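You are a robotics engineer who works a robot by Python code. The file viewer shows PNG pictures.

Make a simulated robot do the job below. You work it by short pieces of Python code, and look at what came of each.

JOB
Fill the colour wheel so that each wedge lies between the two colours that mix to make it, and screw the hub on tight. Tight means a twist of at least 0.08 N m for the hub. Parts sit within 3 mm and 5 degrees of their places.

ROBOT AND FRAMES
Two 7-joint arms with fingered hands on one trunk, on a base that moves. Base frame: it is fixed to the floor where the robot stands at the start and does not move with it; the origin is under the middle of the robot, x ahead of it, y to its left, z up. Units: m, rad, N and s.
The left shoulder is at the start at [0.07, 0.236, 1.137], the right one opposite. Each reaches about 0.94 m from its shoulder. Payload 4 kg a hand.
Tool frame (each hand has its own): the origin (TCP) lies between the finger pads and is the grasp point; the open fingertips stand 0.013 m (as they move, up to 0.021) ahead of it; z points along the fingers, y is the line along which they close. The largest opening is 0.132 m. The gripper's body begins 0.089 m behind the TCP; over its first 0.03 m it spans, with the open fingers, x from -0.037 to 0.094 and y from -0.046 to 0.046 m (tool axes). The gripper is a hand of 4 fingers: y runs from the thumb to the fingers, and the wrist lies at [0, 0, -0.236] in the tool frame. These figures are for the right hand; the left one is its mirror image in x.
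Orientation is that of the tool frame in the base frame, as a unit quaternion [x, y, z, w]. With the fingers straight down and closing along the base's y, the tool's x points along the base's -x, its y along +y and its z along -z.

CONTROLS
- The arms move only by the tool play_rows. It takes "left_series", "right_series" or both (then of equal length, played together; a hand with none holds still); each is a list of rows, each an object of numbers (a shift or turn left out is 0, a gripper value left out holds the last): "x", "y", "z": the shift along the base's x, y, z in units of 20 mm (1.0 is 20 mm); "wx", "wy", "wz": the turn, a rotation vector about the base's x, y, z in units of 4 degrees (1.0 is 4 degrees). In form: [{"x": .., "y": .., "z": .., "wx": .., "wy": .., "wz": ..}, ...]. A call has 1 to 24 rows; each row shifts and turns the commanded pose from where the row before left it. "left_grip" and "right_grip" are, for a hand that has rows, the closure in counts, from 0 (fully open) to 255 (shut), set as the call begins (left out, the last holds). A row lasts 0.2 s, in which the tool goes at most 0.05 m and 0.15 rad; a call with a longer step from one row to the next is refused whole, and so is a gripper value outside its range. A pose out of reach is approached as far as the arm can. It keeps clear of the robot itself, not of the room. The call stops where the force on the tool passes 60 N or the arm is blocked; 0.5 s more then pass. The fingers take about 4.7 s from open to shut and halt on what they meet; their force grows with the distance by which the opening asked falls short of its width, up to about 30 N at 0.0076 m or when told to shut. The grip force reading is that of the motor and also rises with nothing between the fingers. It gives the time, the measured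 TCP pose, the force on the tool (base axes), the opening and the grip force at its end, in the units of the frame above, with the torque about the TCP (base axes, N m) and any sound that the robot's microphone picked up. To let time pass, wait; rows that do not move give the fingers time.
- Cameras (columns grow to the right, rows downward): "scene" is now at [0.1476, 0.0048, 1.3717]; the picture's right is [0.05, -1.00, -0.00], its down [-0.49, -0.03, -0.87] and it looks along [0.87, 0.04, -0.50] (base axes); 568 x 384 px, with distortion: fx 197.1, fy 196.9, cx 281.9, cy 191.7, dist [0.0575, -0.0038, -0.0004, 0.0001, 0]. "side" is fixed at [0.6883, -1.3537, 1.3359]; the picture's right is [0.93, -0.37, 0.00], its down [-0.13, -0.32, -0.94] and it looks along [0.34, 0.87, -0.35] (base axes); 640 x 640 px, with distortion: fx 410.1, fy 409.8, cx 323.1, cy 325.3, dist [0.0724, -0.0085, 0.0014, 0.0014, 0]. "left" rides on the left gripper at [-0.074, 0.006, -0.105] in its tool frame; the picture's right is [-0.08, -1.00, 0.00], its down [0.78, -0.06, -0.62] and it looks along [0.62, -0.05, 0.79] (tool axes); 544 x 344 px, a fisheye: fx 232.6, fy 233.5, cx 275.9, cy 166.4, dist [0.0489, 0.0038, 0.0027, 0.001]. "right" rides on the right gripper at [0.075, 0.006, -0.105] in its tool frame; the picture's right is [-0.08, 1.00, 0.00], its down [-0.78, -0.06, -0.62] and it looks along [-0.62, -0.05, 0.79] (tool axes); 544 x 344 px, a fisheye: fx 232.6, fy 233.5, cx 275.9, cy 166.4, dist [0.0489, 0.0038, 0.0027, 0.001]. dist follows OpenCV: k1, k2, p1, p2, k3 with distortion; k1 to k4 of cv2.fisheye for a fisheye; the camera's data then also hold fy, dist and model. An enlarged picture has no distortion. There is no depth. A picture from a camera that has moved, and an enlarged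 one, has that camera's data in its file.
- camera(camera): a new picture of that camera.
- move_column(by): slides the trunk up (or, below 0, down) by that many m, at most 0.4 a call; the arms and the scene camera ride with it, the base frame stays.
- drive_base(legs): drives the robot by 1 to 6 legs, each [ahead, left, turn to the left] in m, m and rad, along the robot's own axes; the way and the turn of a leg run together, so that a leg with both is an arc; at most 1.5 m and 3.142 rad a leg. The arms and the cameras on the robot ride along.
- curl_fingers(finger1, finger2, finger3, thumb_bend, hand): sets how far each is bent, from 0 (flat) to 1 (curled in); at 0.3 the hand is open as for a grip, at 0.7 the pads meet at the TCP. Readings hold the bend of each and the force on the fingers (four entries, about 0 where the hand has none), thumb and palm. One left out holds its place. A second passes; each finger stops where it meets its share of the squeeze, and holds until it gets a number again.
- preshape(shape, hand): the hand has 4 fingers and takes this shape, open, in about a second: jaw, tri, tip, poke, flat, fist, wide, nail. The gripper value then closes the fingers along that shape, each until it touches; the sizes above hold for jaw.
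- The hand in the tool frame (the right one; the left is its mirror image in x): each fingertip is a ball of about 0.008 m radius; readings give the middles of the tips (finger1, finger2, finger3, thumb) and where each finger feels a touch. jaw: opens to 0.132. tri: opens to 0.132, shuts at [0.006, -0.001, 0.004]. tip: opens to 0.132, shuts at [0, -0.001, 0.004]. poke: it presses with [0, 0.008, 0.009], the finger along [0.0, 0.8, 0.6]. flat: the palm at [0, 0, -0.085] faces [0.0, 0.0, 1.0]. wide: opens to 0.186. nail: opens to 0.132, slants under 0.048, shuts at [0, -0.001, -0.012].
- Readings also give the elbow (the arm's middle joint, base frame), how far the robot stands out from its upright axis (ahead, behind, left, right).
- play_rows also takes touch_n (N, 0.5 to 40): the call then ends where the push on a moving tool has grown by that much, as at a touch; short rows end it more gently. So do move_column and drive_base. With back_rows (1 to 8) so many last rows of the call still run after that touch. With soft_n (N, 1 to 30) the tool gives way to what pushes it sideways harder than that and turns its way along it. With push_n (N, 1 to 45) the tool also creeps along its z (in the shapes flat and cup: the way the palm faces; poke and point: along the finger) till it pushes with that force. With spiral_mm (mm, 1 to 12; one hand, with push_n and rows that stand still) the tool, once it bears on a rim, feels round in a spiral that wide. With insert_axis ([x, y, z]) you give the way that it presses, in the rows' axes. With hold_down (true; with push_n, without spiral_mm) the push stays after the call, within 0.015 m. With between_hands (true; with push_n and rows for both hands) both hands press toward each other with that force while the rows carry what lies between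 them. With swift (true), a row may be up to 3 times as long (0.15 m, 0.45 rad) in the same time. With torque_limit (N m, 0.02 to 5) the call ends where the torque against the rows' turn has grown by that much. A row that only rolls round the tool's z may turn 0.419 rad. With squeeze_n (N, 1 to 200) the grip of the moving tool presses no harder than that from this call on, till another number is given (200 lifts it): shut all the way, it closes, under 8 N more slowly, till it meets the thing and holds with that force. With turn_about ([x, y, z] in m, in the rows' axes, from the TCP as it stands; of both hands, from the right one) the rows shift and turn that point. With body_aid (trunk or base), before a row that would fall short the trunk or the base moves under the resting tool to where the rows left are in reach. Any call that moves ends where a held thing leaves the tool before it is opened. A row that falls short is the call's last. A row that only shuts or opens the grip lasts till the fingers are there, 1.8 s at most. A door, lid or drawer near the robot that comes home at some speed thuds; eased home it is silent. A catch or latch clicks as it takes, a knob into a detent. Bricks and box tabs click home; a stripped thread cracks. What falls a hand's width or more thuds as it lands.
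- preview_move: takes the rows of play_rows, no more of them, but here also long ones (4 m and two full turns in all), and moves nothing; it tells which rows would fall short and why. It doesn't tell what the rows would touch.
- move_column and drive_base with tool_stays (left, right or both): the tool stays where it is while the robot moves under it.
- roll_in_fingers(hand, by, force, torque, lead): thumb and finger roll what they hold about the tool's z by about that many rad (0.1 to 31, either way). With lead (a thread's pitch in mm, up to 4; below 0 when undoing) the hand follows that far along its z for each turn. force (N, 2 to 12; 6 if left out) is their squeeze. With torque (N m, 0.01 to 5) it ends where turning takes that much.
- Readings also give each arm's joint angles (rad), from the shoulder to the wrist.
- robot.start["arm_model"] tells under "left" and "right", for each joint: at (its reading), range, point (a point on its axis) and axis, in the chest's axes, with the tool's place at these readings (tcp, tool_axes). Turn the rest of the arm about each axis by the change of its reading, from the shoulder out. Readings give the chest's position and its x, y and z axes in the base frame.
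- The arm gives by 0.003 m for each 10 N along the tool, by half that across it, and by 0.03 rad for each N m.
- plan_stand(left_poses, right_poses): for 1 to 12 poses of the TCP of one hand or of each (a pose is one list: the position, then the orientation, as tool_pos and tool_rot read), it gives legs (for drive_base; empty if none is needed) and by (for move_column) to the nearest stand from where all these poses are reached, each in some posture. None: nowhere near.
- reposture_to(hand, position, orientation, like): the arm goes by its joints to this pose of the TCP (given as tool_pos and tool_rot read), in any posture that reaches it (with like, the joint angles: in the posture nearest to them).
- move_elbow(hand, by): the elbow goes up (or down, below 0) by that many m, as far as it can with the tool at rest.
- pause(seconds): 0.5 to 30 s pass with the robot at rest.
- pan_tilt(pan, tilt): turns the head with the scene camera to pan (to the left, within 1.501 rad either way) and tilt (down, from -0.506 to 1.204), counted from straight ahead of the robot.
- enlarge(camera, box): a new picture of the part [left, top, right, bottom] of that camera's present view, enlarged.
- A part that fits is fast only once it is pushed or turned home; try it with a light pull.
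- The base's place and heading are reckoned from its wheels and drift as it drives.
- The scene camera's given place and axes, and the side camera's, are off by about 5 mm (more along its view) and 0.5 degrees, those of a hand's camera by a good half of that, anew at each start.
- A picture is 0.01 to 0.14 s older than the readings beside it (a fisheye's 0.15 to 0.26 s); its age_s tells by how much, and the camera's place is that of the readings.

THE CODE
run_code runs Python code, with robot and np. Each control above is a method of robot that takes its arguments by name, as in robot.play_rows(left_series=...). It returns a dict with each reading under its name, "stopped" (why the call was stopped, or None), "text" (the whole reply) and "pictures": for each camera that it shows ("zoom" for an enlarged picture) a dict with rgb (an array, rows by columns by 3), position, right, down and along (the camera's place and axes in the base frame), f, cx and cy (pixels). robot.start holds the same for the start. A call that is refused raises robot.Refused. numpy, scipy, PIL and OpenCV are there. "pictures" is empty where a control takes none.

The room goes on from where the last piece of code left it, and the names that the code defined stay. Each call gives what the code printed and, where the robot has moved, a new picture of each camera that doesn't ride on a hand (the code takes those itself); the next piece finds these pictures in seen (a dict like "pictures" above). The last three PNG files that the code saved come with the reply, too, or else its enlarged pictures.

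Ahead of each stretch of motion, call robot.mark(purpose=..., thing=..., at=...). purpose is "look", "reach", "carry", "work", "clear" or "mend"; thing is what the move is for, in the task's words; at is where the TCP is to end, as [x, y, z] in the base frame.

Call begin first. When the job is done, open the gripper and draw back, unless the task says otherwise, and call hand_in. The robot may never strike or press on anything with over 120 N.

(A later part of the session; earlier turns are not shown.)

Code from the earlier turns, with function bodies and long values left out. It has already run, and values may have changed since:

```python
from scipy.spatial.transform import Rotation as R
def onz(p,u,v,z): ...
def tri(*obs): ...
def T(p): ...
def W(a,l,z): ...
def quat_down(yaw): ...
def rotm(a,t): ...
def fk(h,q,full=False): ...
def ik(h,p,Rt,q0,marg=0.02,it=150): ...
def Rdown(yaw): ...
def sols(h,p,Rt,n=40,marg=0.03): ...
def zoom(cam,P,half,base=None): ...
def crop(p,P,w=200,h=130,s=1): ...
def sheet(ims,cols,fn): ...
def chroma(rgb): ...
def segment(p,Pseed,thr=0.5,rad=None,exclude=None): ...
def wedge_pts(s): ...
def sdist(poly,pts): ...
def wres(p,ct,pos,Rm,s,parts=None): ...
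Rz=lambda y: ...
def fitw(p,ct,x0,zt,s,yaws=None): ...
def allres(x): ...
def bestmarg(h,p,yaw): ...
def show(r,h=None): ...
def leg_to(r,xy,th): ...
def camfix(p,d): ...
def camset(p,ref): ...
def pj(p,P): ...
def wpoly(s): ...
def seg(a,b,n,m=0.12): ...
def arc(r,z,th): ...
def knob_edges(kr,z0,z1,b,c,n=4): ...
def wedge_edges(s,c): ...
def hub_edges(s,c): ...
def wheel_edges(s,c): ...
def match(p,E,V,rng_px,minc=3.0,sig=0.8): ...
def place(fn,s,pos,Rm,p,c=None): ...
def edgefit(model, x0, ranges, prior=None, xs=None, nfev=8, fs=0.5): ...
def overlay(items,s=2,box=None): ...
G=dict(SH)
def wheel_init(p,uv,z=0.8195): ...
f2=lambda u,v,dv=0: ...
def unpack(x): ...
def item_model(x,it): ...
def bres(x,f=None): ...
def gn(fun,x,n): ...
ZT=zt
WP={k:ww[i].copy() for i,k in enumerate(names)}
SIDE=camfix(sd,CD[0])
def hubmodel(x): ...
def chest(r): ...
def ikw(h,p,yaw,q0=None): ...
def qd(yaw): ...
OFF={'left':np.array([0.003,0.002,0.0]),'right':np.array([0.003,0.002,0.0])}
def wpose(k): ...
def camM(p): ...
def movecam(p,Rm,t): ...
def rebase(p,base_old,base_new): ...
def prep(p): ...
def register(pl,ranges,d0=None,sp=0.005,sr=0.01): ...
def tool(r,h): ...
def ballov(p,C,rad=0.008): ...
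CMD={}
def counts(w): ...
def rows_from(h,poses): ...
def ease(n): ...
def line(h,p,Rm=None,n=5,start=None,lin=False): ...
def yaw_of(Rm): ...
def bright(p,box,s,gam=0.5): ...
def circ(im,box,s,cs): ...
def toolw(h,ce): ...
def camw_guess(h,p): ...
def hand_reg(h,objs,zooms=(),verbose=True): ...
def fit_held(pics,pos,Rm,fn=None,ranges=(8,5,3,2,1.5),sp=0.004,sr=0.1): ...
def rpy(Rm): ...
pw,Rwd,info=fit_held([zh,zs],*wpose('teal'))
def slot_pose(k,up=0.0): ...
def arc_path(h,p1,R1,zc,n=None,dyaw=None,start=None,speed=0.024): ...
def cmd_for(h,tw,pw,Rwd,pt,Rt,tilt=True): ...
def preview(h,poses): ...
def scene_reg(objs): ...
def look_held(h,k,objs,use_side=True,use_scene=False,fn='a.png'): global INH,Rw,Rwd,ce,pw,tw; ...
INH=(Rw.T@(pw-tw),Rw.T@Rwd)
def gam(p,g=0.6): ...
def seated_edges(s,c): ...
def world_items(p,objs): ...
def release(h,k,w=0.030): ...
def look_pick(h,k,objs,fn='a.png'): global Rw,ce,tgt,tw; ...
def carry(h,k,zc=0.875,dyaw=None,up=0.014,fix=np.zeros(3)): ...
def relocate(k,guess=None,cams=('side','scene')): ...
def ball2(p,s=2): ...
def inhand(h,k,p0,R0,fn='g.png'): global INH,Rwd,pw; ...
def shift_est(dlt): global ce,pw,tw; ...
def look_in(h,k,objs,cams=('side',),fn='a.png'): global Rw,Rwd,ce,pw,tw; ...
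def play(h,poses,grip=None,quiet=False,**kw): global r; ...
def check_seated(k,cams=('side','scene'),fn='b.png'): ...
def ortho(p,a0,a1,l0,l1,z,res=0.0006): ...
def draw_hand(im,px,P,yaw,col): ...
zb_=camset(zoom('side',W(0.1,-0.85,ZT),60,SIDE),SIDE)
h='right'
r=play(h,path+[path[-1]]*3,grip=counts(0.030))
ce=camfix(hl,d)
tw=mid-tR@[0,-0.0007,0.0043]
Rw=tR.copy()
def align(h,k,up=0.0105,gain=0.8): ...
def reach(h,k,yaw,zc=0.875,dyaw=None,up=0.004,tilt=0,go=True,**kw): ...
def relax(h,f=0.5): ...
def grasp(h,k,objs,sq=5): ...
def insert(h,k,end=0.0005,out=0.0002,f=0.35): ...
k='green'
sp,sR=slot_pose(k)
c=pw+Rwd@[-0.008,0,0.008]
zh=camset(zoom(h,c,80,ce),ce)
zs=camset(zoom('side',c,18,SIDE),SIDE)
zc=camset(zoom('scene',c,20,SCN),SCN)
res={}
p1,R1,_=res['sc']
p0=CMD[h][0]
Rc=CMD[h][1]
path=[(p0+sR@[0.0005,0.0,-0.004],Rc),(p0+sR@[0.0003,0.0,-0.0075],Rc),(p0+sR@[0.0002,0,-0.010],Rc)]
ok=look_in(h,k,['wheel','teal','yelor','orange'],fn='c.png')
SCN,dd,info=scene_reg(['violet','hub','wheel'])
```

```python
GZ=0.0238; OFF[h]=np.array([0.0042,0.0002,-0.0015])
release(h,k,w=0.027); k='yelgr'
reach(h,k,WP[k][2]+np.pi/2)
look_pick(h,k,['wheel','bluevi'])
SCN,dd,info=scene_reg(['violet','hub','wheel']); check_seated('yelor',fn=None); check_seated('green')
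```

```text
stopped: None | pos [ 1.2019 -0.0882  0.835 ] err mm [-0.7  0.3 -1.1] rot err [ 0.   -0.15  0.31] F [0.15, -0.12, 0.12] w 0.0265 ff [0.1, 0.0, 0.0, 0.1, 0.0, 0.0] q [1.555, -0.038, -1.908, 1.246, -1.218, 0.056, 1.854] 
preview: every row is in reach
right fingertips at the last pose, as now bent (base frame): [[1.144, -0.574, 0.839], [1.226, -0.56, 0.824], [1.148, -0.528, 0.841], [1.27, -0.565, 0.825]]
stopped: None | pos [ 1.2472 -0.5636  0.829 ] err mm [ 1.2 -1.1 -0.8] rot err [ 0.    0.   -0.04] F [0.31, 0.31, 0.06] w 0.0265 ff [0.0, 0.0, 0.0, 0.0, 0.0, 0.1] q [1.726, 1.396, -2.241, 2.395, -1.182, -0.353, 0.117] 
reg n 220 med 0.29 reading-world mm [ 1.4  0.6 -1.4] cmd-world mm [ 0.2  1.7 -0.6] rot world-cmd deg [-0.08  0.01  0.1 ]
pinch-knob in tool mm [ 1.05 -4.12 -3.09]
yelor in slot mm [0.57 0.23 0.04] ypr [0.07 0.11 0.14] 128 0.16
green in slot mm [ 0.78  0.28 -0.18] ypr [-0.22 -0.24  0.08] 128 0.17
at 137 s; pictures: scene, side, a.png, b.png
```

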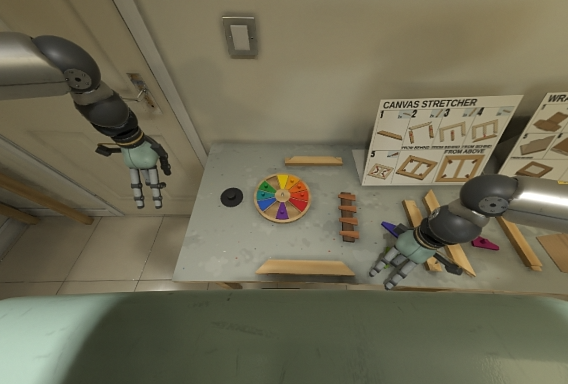

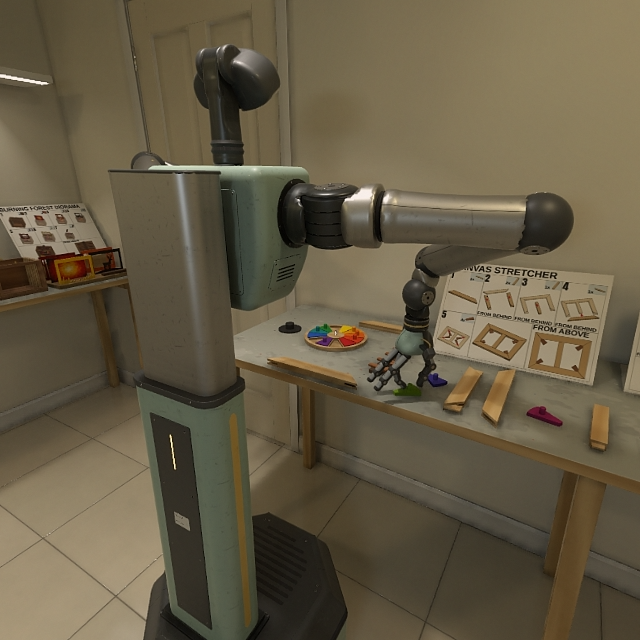

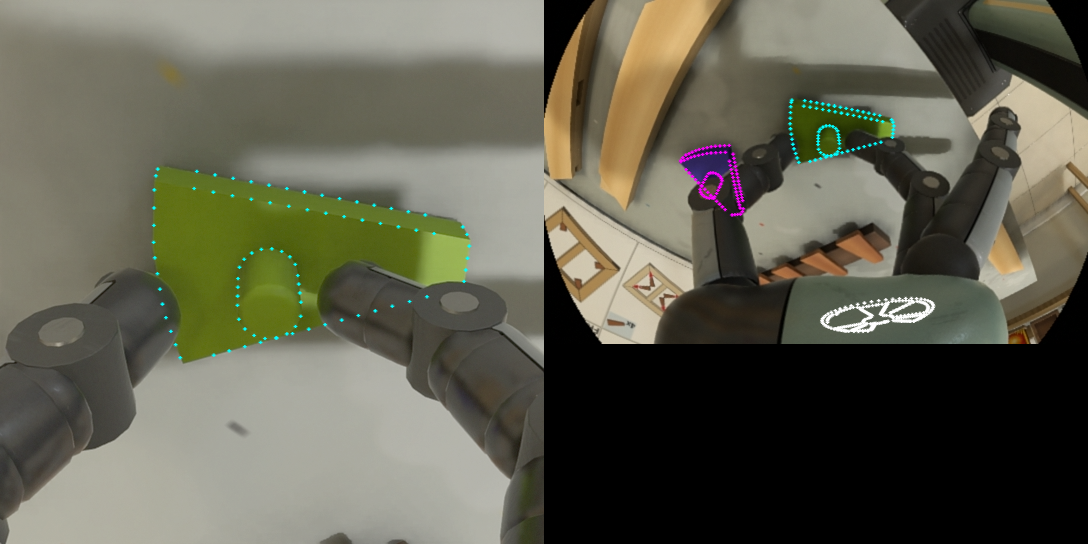

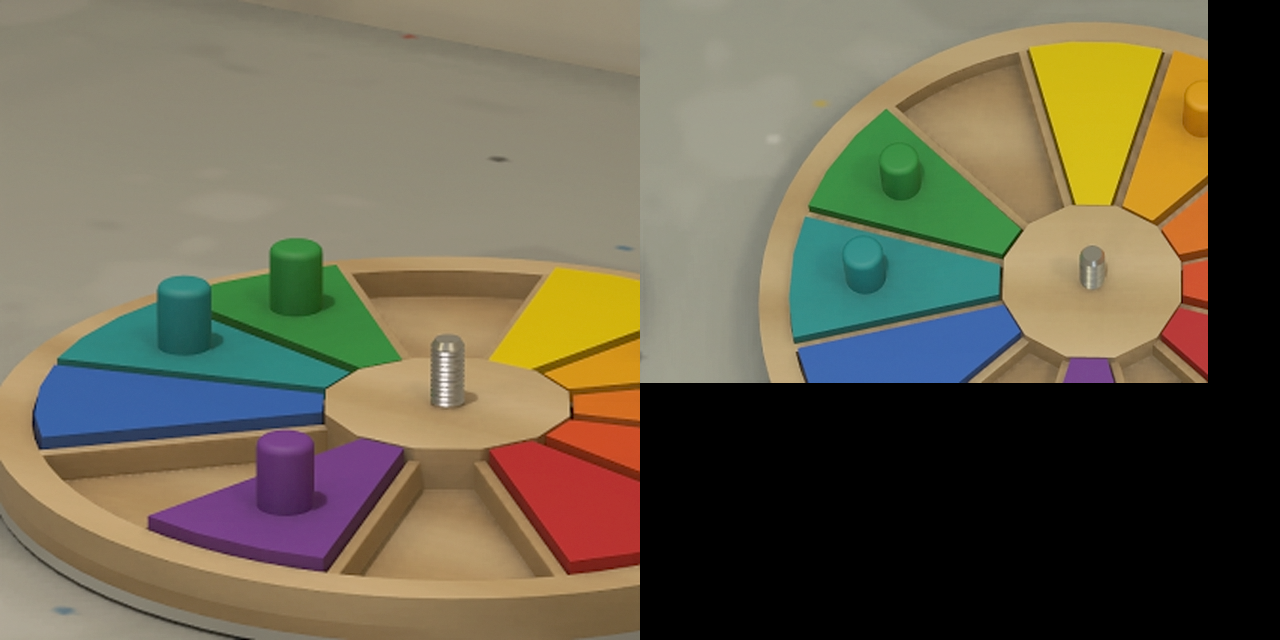

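```python
OFFW=np.array([0.0042,0.0003,-0.0013])
OFF[h]=np.array([0.0025,0.0006,-0.0013])
grasp(h,k,['bluevi'],sq=4)
OFF[h]=OFFW.copy()
carry(h,k,fix=relax(h,1.0),up=0.0135)
SCN,dd,info=scene_reg(['violet','hub','wheel'])
look_held(h,k,['wheel','yelor','orange','teal','green'],use_scene=False); print(r[h+'_touch'],(INH[0]+INH[1]@[0,0,0.019])*1000)
```

```text
reg n 214 med 0.31 reading-world mm [ 1.9  2.5 -1.5] cmd-world mm [ 0.8  1.8 -1.7] rot world-cmd deg [-0.15  0.04  0.05]
pinch-knob in tool mm [ 0.57 -0.6  -0.71]
stopped: None | pos [ 1.2444 -0.5608  0.8265] err mm [1.3 0.8 0.2] rot err [ 0.    0.   -0.04] F [-0.13, -0.11, 0.44] w 0.0112 ff [0.0, 3.6, 0.0, 0.0, 3.6, 0.1] q [1.688, 1.389, -2.208, 2.396, -1.182, -0.361, 0.126] 
 knob(19mm) in tool [-0.27  0.29  4.7 ] ypr change [0.47 0.1  0.9 ] 67 0.24 touch [None, [0.0003, 0.0076, 0.0052], None, [0.0003, -0.0069, 0.0027]] [0.1, 0.67, 0.09, 0.67] 139.7
preview: every row is in reach
right fingertips at the last pose, as now bent (base frame): [[1.223, -0.19, 0.852], [1.235, -0.107, 0.842], [1.18, -0.173, 0.851], [1.245, -0.082, 0.844]]
stopped: None | pos [ 1.2398 -0.0935  0.8465] err mm [ 0.7  1.8 -1.1] rot err [ 0.02 -0.26 -0.03] F [0.45, 0.39, -0.44] w 0.0099 ff [0.0, 3.6, 0.0, 0.1, 3.8, 0.0] q [1.656, -0.058, -2.073, 1.197, -1.129, 0.239, -0.782] 
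 tips [[0.0235, 0.0867, -0.0014], [-0.0004, 0.013, 0.0057], [-0.023, 0.0926, -0.0035], [0.0005, -0.0136, 0.0025]] [0.18, 0.67, 0.1, 0.67]
reg n 578 med 0.30 reading-world mm [ 4.1  1.  -1.7] cmd-world mm [ 3.4 -0.8 -0.6] rot world-cmd deg [-0.02  0.04 -0.07]
 hand only: in slot mm [ 2.07 -0.35 12.91] ypr [-0.23 -3.11  0.21] 65 0.21
 all views: in slot mm [ 2.08 -0.6  13.01] ypr [-0.08 -3.39 -0.43] 138 0.39
[None, [-0.0003, 0.007, 0.0042], None, [-0.001, -0.0049, 0.0035]] [-0.0406  0.6723  4.526 ]
at 145 s; pictures: scene, side, a.png
```

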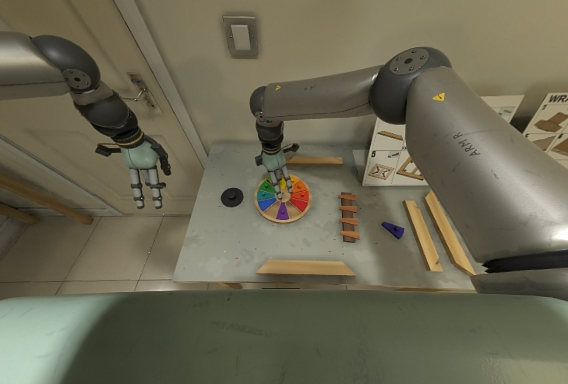

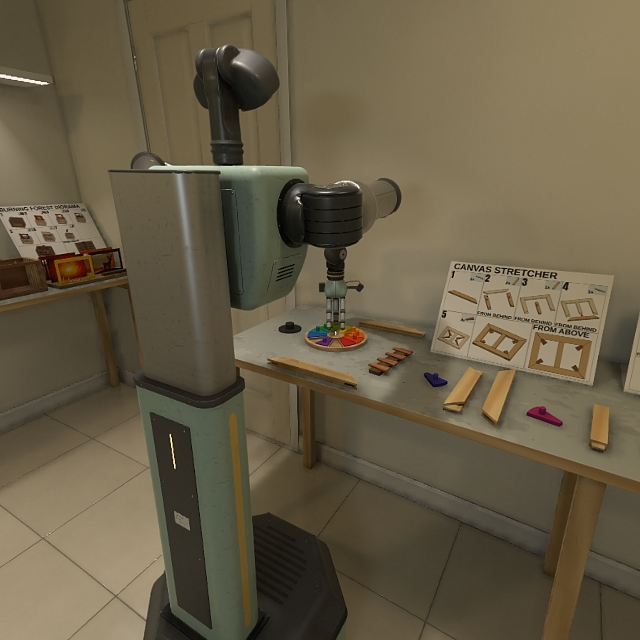

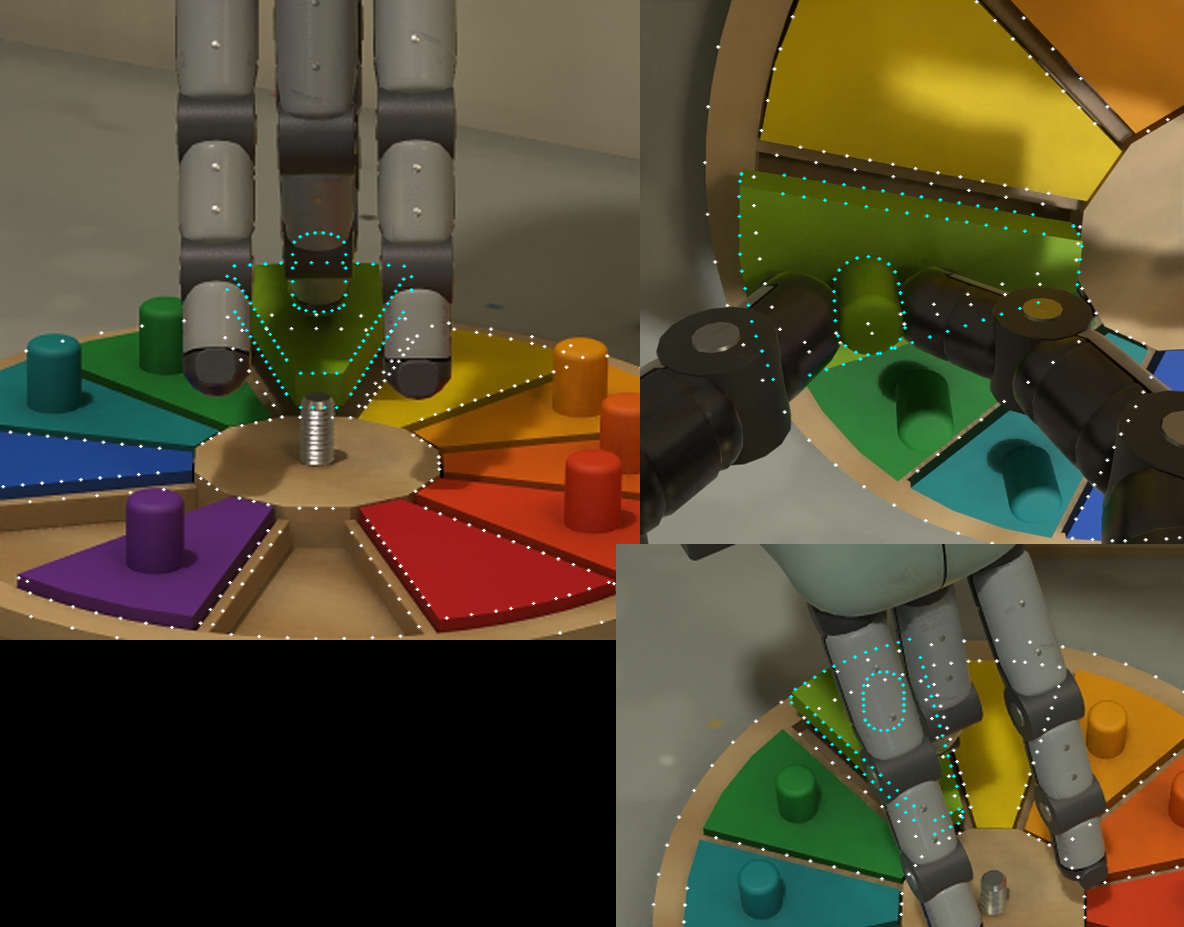

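```python
def align(h,k,up=0.011,f=0.6):
    sp,sR=slot_pose(k,up); p1,R1=cmd_for(h,tw,pw,Rwd,sp+sR@[0.0004,0,0],sR)
    path=line(h,p1+relax(h,f),R1,4); play(h,path+[path[-1]]*2,quiet=True)
align(h,k); OB=['wheel','yelor','orange','teal','green']
look_held(h,k,OB,use_scene=False)
sp,sR=slot_pose(k); e=sR.T@(pw-sp)
if np.abs(e[:2]).max()<0.0014 and np.abs(rpy(sR.T@Rwd)).max()<2:
    insert(h,k); ok=look_in(h,k,OB,fn='c.png'); print(ok)
```

```text
reg n 575 med 0.32 reading-world mm [ 3.7  1.1 -2.5] cmd-world mm [ 2.9 -0.4 -1.2] rot world-cmd deg [-0.18  0.11 -0.15]
 hand only: in slot mm [ 0.68 -0.6  10.87] ypr [-0.29  1.72  0.44] 67 0.21
 all views: in slot mm [ 0.8  -0.77 10.96] ypr [-0.45  1.02  0.04] 128 0.37
stopped: None | pos [ 1.24   -0.0947  0.8339] err mm [ 1.7  0.5 -0.8] rot err [-0.32  0.01 -0.01] F [0.05, -0.42, 0.6] w 0.0093 ff [0.0, 4.3, 0.0, 0.0, 3.8, 0.1] q [1.625, -0.108, -2.105, 1.093, -1.143, 0.307, -0.838] 
reg n 565 med 0.31 reading-world mm [ 5.4 -0.4 -1.4] cmd-world mm [ 3.8 -0.9 -0.6] rot world-cmd deg [-0.33  0.21 -0.11]
 by hand pose: in slot mm [ 0.61  0.69 -0.13] ypr [0.04 0.17 0.03]
 seen: in slot mm [ 0.64  0.66 -0.  ] ypr [-0.12 -0.11  0.14] 94 0.18
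True
at 149 s; pictures: scene, side, a.png, c.png
```

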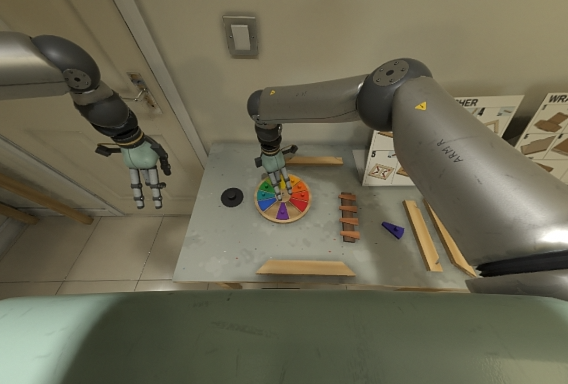

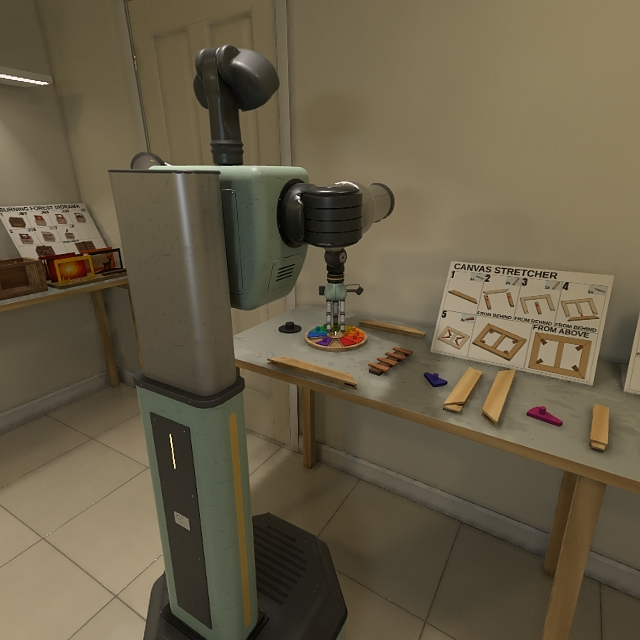

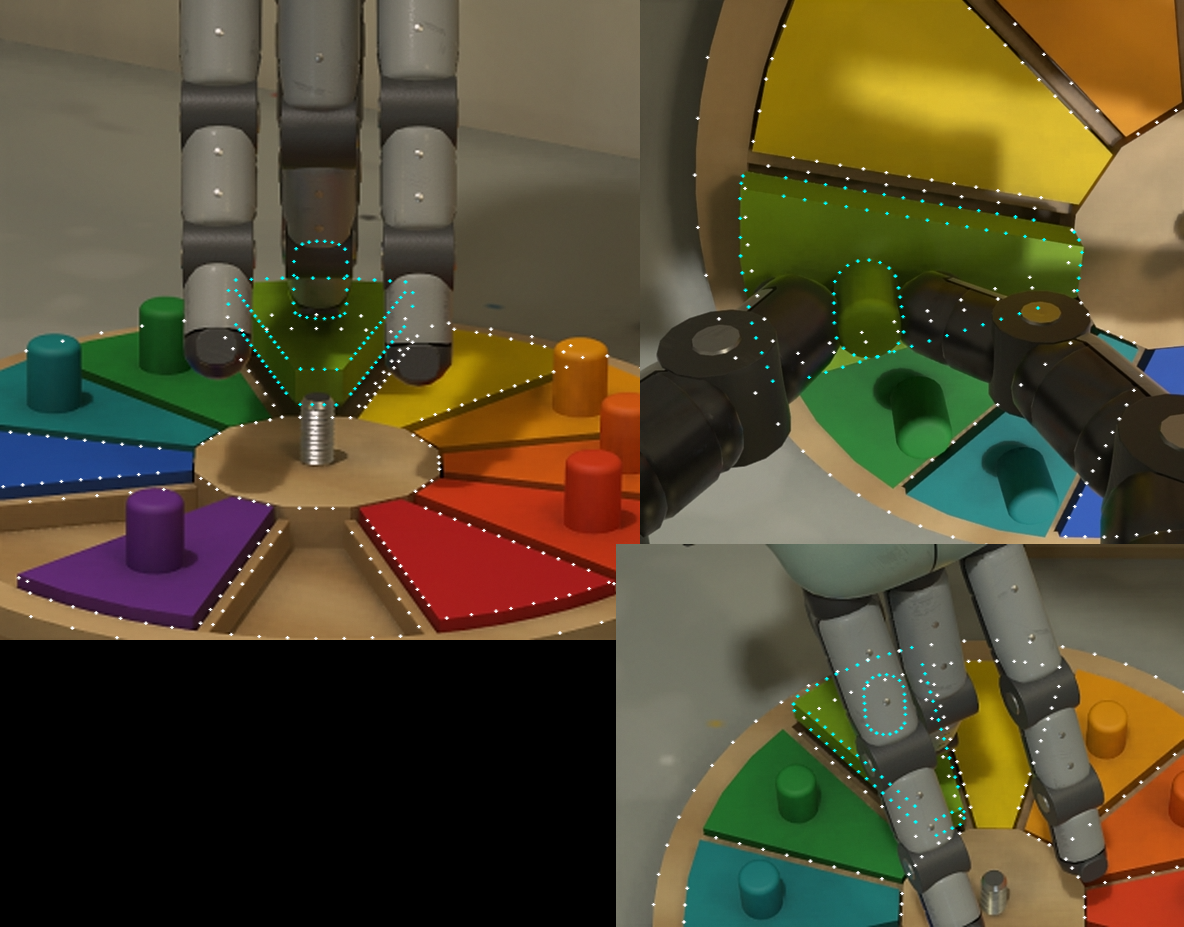

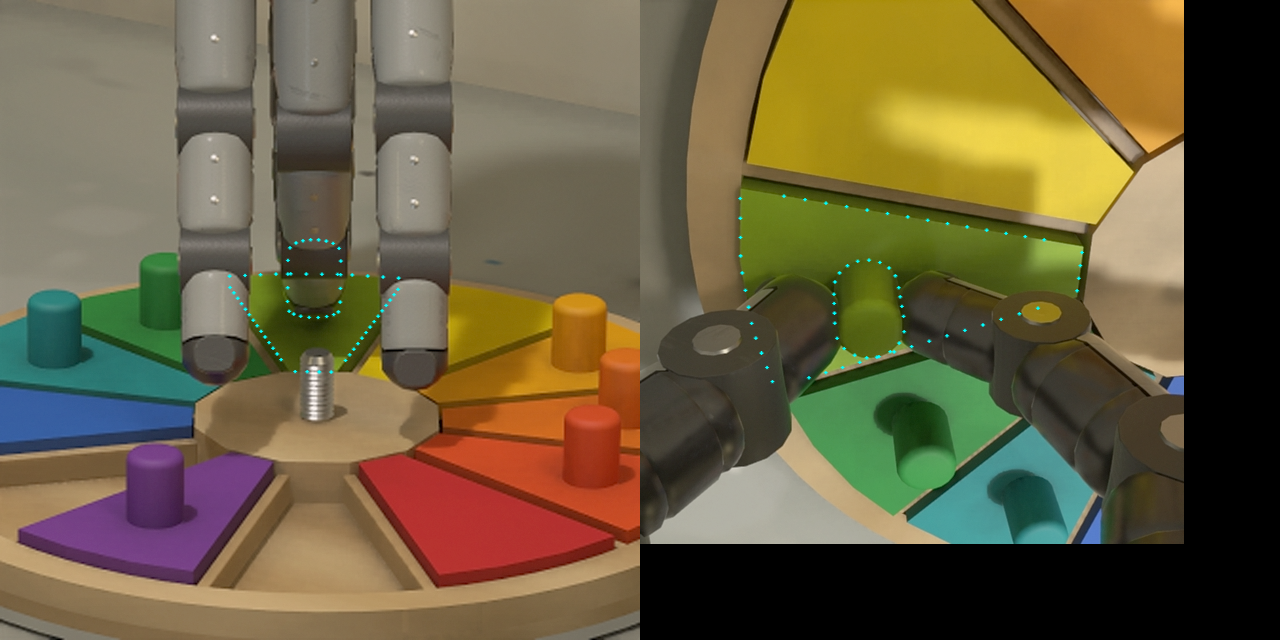

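```python
b=onz(zb_,93,327,ZT); hs=np.linspace(0.01,0.03,41); print('bar height',hs[np.argmin([abs(pj(zb_,b+[0,0,x])[0,1]-294) for x in hs])])
b=onz(zb_,369,422,ZT); print('bar height',hs[np.argmin([abs(pj(zb_,b+[0,0,x])[0,1]-385) for x in hs])])
GZ=0.0239; OFF[h]=np.array([0.0012,0.0012,-0.0014])
release(h,k,w=0.028); k='bluevi'
reach(h,k,WP[k][2]-np.pi/2,tilt=3.5)
look_pick(h,k,['wheel','redvi'])
SCN,dd,info=scene_reg(['violet','hub','wheel']); check_seated('yelgr')
```

```text
bar height 0.016999999999999998
bar height 0.018
stopped: None | pos [ 1.2401 -0.0946  0.8338] err mm [ 1.8  0.6 -0.9] rot err [-0.32  0.01 -0.01] F [0.01, -0.02, 0.2] w 0.0278 ff [0.0, 0.0, 0.0, 0.1, 0.0, 0.0] q [1.625, -0.108, -2.105, 1.093, -1.143, 0.307, -0.838] 
preview: every row is in reach
right fingertips at the last pose, as now bent (base frame): [[1.364, -0.637, 0.845], [1.339, -0.56, 0.824], [1.318, -0.639, 0.845], [1.338, -0.514, 0.823]]
stopped: None | pos [ 1.3392 -0.5387  0.8289] err mm [ 1.1  0.1 -1.1] rot err [-0.17  0.03 -0.07] F [-0.28, 0.09, -0.19] w 0.0273 ff [0.0, 0.0, 0.0, 0.0, 0.0, 0.0] q [1.787, 1.21, -2.244, 2.098, -1.183, -0.171, -1.667] 
reg n 322 med 0.30 reading-world mm [ 2.1  0.3 -0.9] cmd-world mm [1.  0.2 0.2] rot world-cmd deg [-0.13 -0.03 -0.03]
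pinch-knob in tool mm [ 0.21 -0.82 -2.45]
yelgr in slot mm [0.58 0.51 0.01] ypr [-0.17 -0.1  -0.13] 133 0.15
at 156 s; pictures: scene, side, a.png, b.png
```

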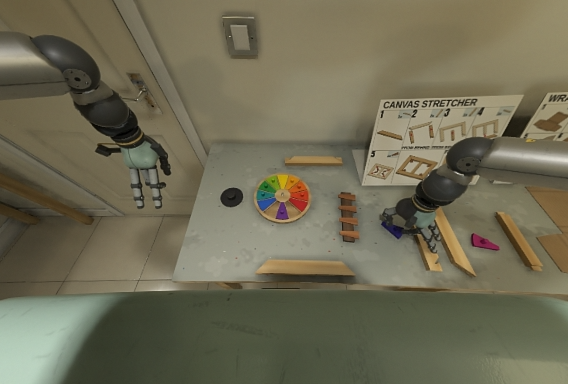

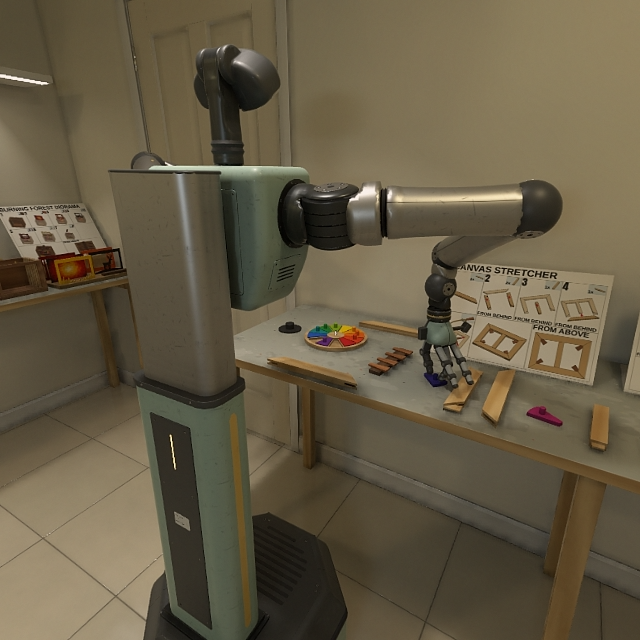

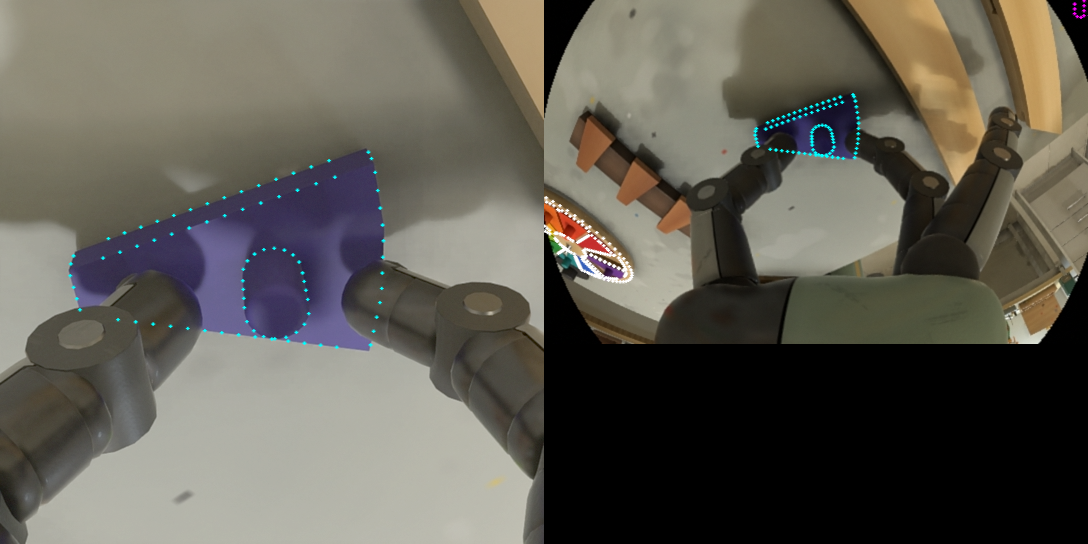

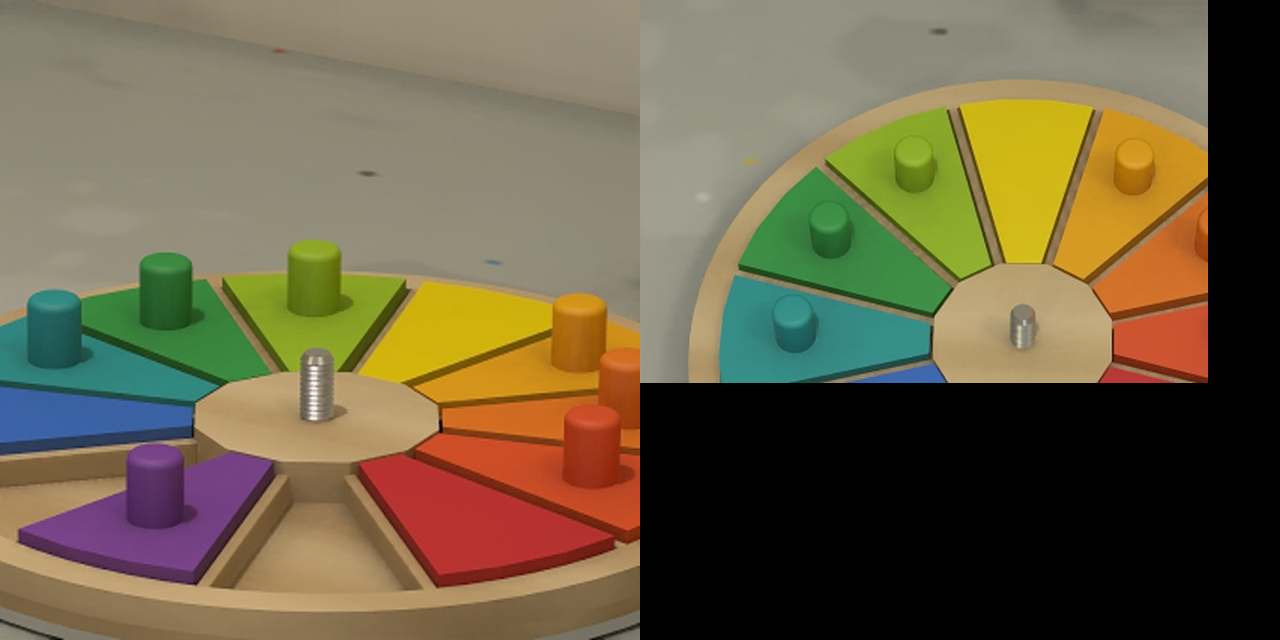

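```python
OFF[h]=np.array([0.0015,0.0006,-0.001])
grasp(h,k,['wheel'],sq=4)
OFF[h]=OFFW.copy()
carry(h,k,fix=relax(h,1.0),up=0.0135)
SCN,dd,info=scene_reg(['green','hub','wheel']); OB=['wheel','violet','teal','green','yelgr','hub']
look_held(h,k,OB,use_scene=False); print(r[h+'_touch'],(INH[0]+INH[1]@[0,0,0.019])*1000)
```

```text
reg n 325 med 0.31 reading-world mm [ 2.4 -0.8 -1.8] cmd-world mm [ 0.7 -1.1 -0.4] rot world-cmd deg [-0.12 -0.05 -0.03]
pinch-knob in tool mm [ 0.55 -1.51 -0.09]
reg n 325 med 0.32 reading-world mm [ 1.2  0.6 -2.9] cmd-world mm [ 1.5 -0.9 -0.5] rot world-cmd deg [-0.11  0.   -0.05]
pinch-knob in tool mm [-0.52 -0.59 -0.13]
stopped: None | pos [ 1.3377 -0.5387  0.8246] err mm [-0.2  1.7 -2.4] rot err [-0.17 -0.09 -0.3 ] F [-0.06, 0.16, 0.2] w 0.0101 ff [0.1, 3.9, 0.1, 0.0, 3.9, 0.0] q [1.78, 1.211, -2.246, 2.094, -1.178, -0.176, -1.672] 
 knob(19mm) in tool [ 0.63 -0.8   4.16] ypr change [ 0.21 -0.89 -0.94] 67 0.15 touch [None, [0.0008, 0.0062, 0.0051], None, [0.0007, -0.0065, 0.0043]] [0.08, 0.68, 0.07, 0.66] 159.6
preview: every row is in reach
right fingertips at the last pose, as now bent (base frame): [[1.046, -0.203, 0.857], [1.127, -0.171, 0.841], [1.04, -0.157, 0.857], [1.153, -0.168, 0.842]]
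stopped: None | pos [ 1.1379 -0.1691  0.8464] err mm [-0.2  0.8 -0.7] rot err [ 0.04 -0.2  -0.13] F [0.0, 0.07, -0.52] w 0.0075 ff [0.0, 3.9, 0.0, 0.0, 3.9, 0.1] q [1.63, 0.08, -1.939, 1.674, -1.194, 0.063, 0.557] 
 tips [[0.0228, 0.0865, -0.0012], [0.0, 0.0115, 0.006], [-0.0224, 0.0892, -0.0011], [0.0004, -0.014, 0.0029]] [0.18, 0.67, 0.14, 0.67]
reg n 648 med 0.32 reading-world mm [ 3.9  0.9 -1.9] cmd-world mm [ 4.1  0.2 -1.2] rot world-cmd deg [ 0.28 -0.19  0.04]
 hand only: in slot mm [-0.26 -0.07 12.69] ypr [0.32 2.27 0.5 ] 62 0.28
 all views: in slot mm [-0.26 -0.04 12.72] ypr [0.34 1.92 0.5 ] 127 0.33
[None, [0.0011, 0.0066, 0.0048], None, [0.0007, -0.0072, 0.0045]] [ 0.5495 -0.3126  4.8966]
at 165 s; pictures: scene, side, a.png
```

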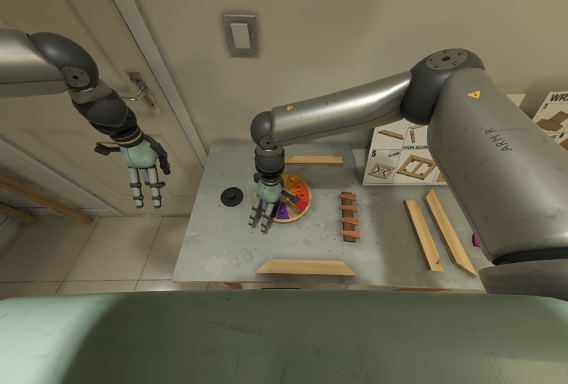

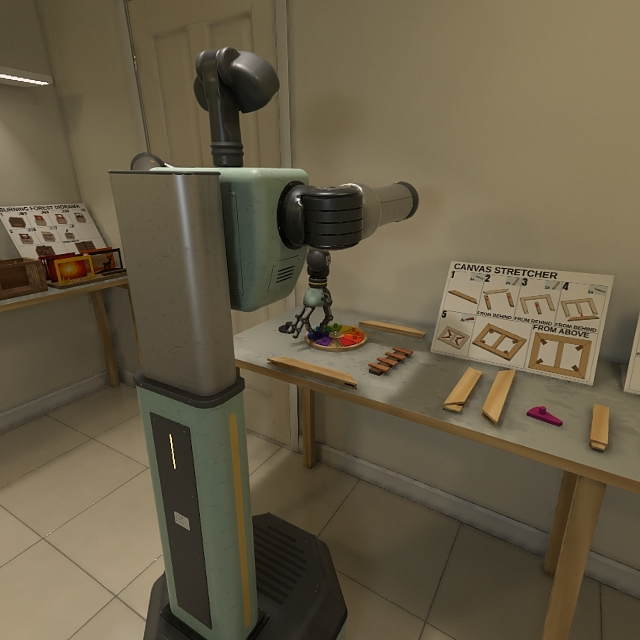

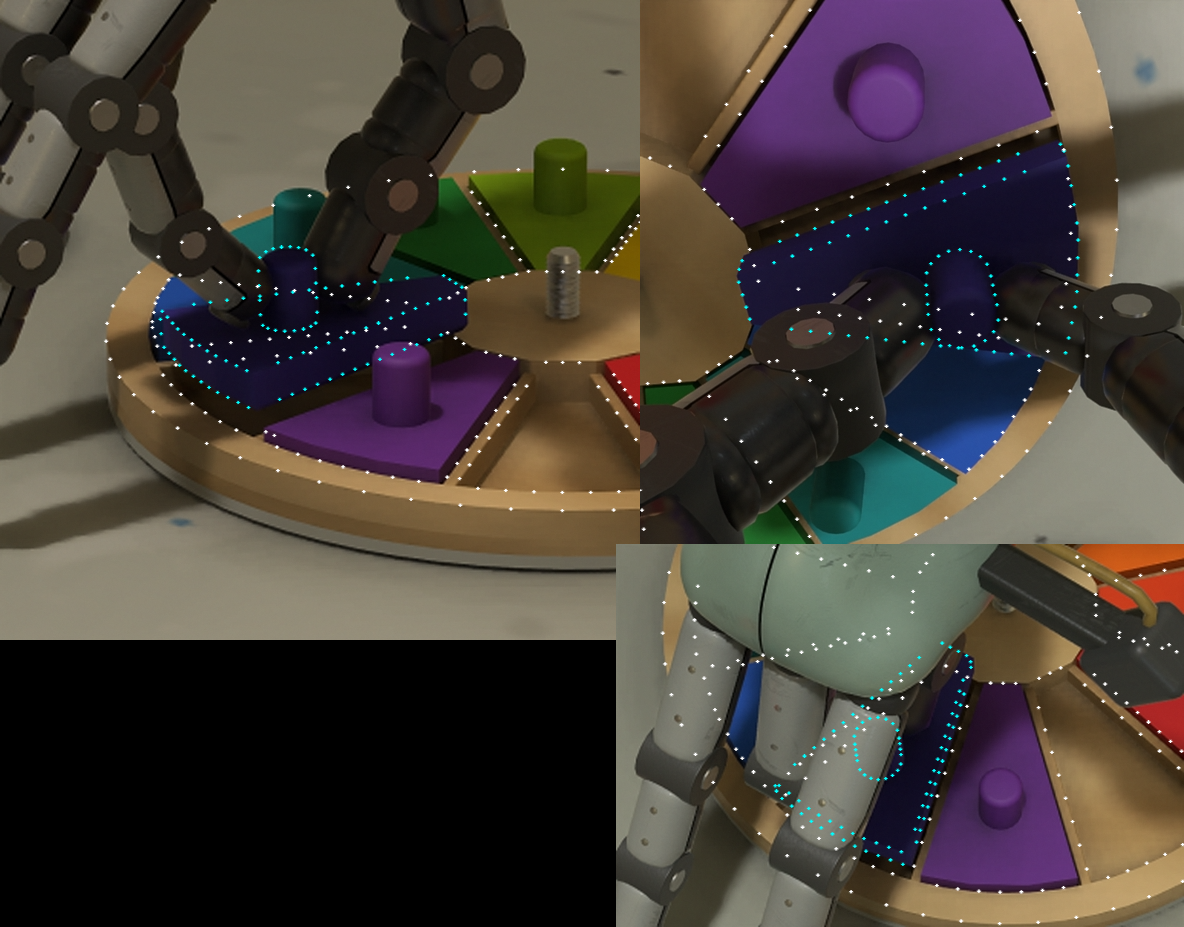

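```python
insert(h,k); ok=look_in(h,k,OB,fn='c.png'); print(ok)
if ok:
    OFF[h]=np.array([0.0,0.001,-0.0008])
    release(h,k,w=0.029); k='redvi'
    reach(h,k,WP[k][2]-np.pi/2,tilt=3.5,up=0.005)
    look_pick(h,k,[])
    SCN,dd,info=scene_reg(['violet','hub','wheel']); check_seated('bluevi')
```

```text
stopped: None | pos [ 1.1395 -0.1698  0.8334] err mm [ 0.9  0.2 -1.5] rot err [ 0.08 -0.28  0.26] F [0.0, -0.3, 0.31] w 0.0075 ff [0.1, 4.0, 0.1, 0.0, 4.0, 0.1] q [1.602, 0.098, -1.946, 1.649, -1.164, 0.066, 0.518] 
reg n 642 med 0.28 reading-world mm [ 4.3  0.9 -2.4] cmd-world mm [ 3.4  0.7 -0.9] rot world-cmd deg [ 0.3  -0.31  0.36]
 by hand pose: in slot mm [-0.62  0.53  0.16] ypr [ 0.33  0.12 -0.  ]
 seen: in slot mm [-0.69  0.34 -0.07] ypr [ 0.19 -0.07 -0.24] 84 0.26
True
stopped: None | pos [ 1.1402 -0.1694  0.8329] err mm [ 1.6  0.6 -2. ] rot err [ 0.16 -0.36  0.25] F [0.19, -0.11, 0.79] w 0.0317 ff [0.0, 0.0, 0.0, 0.1, 2.3, 0.0] q [1.602, 0.098, -1.946, 1.651, -1.166, 0.066, 0.52] 
preview: every row is in reach
right fingertips at the last pose, as now bent (base frame): [[1.418, -0.672, 0.845], [1.457, -0.74, 0.826], [1.462, -0.658, 0.848], [1.468, -0.788, 0.824]]
stopped: None | pos [ 1.4636 -0.7614  0.8297] err mm [ 1.3  1.3 -1.9] rot err [-0.17  0.17 -0.1 ] F [0.25, 0.02, -0.44] w 0.0288 ff [0.0, 0.1, 0.1, 0.0, 0.0, 0.1] q [1.724, 1.646, -2.075, 1.524, -1.201, 0.061, 0.318] 
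reg n 151 med 0.33 reading-world mm [ 0.7  1.9 -2. ] cmd-world mm [-0.6  0.6 -0.2] rot world-cmd deg [-0.09  0.46 -0.1 ]
pinch-knob in tool mm [-0.66  0.57 -4.35]
bluevi in slot mm [-0.56  0.75  0.07] ypr [-0.13  0.23 -0.06] 126 0.18
at 175 s; pictures: scene, side, c.png, a.png, b.png
```

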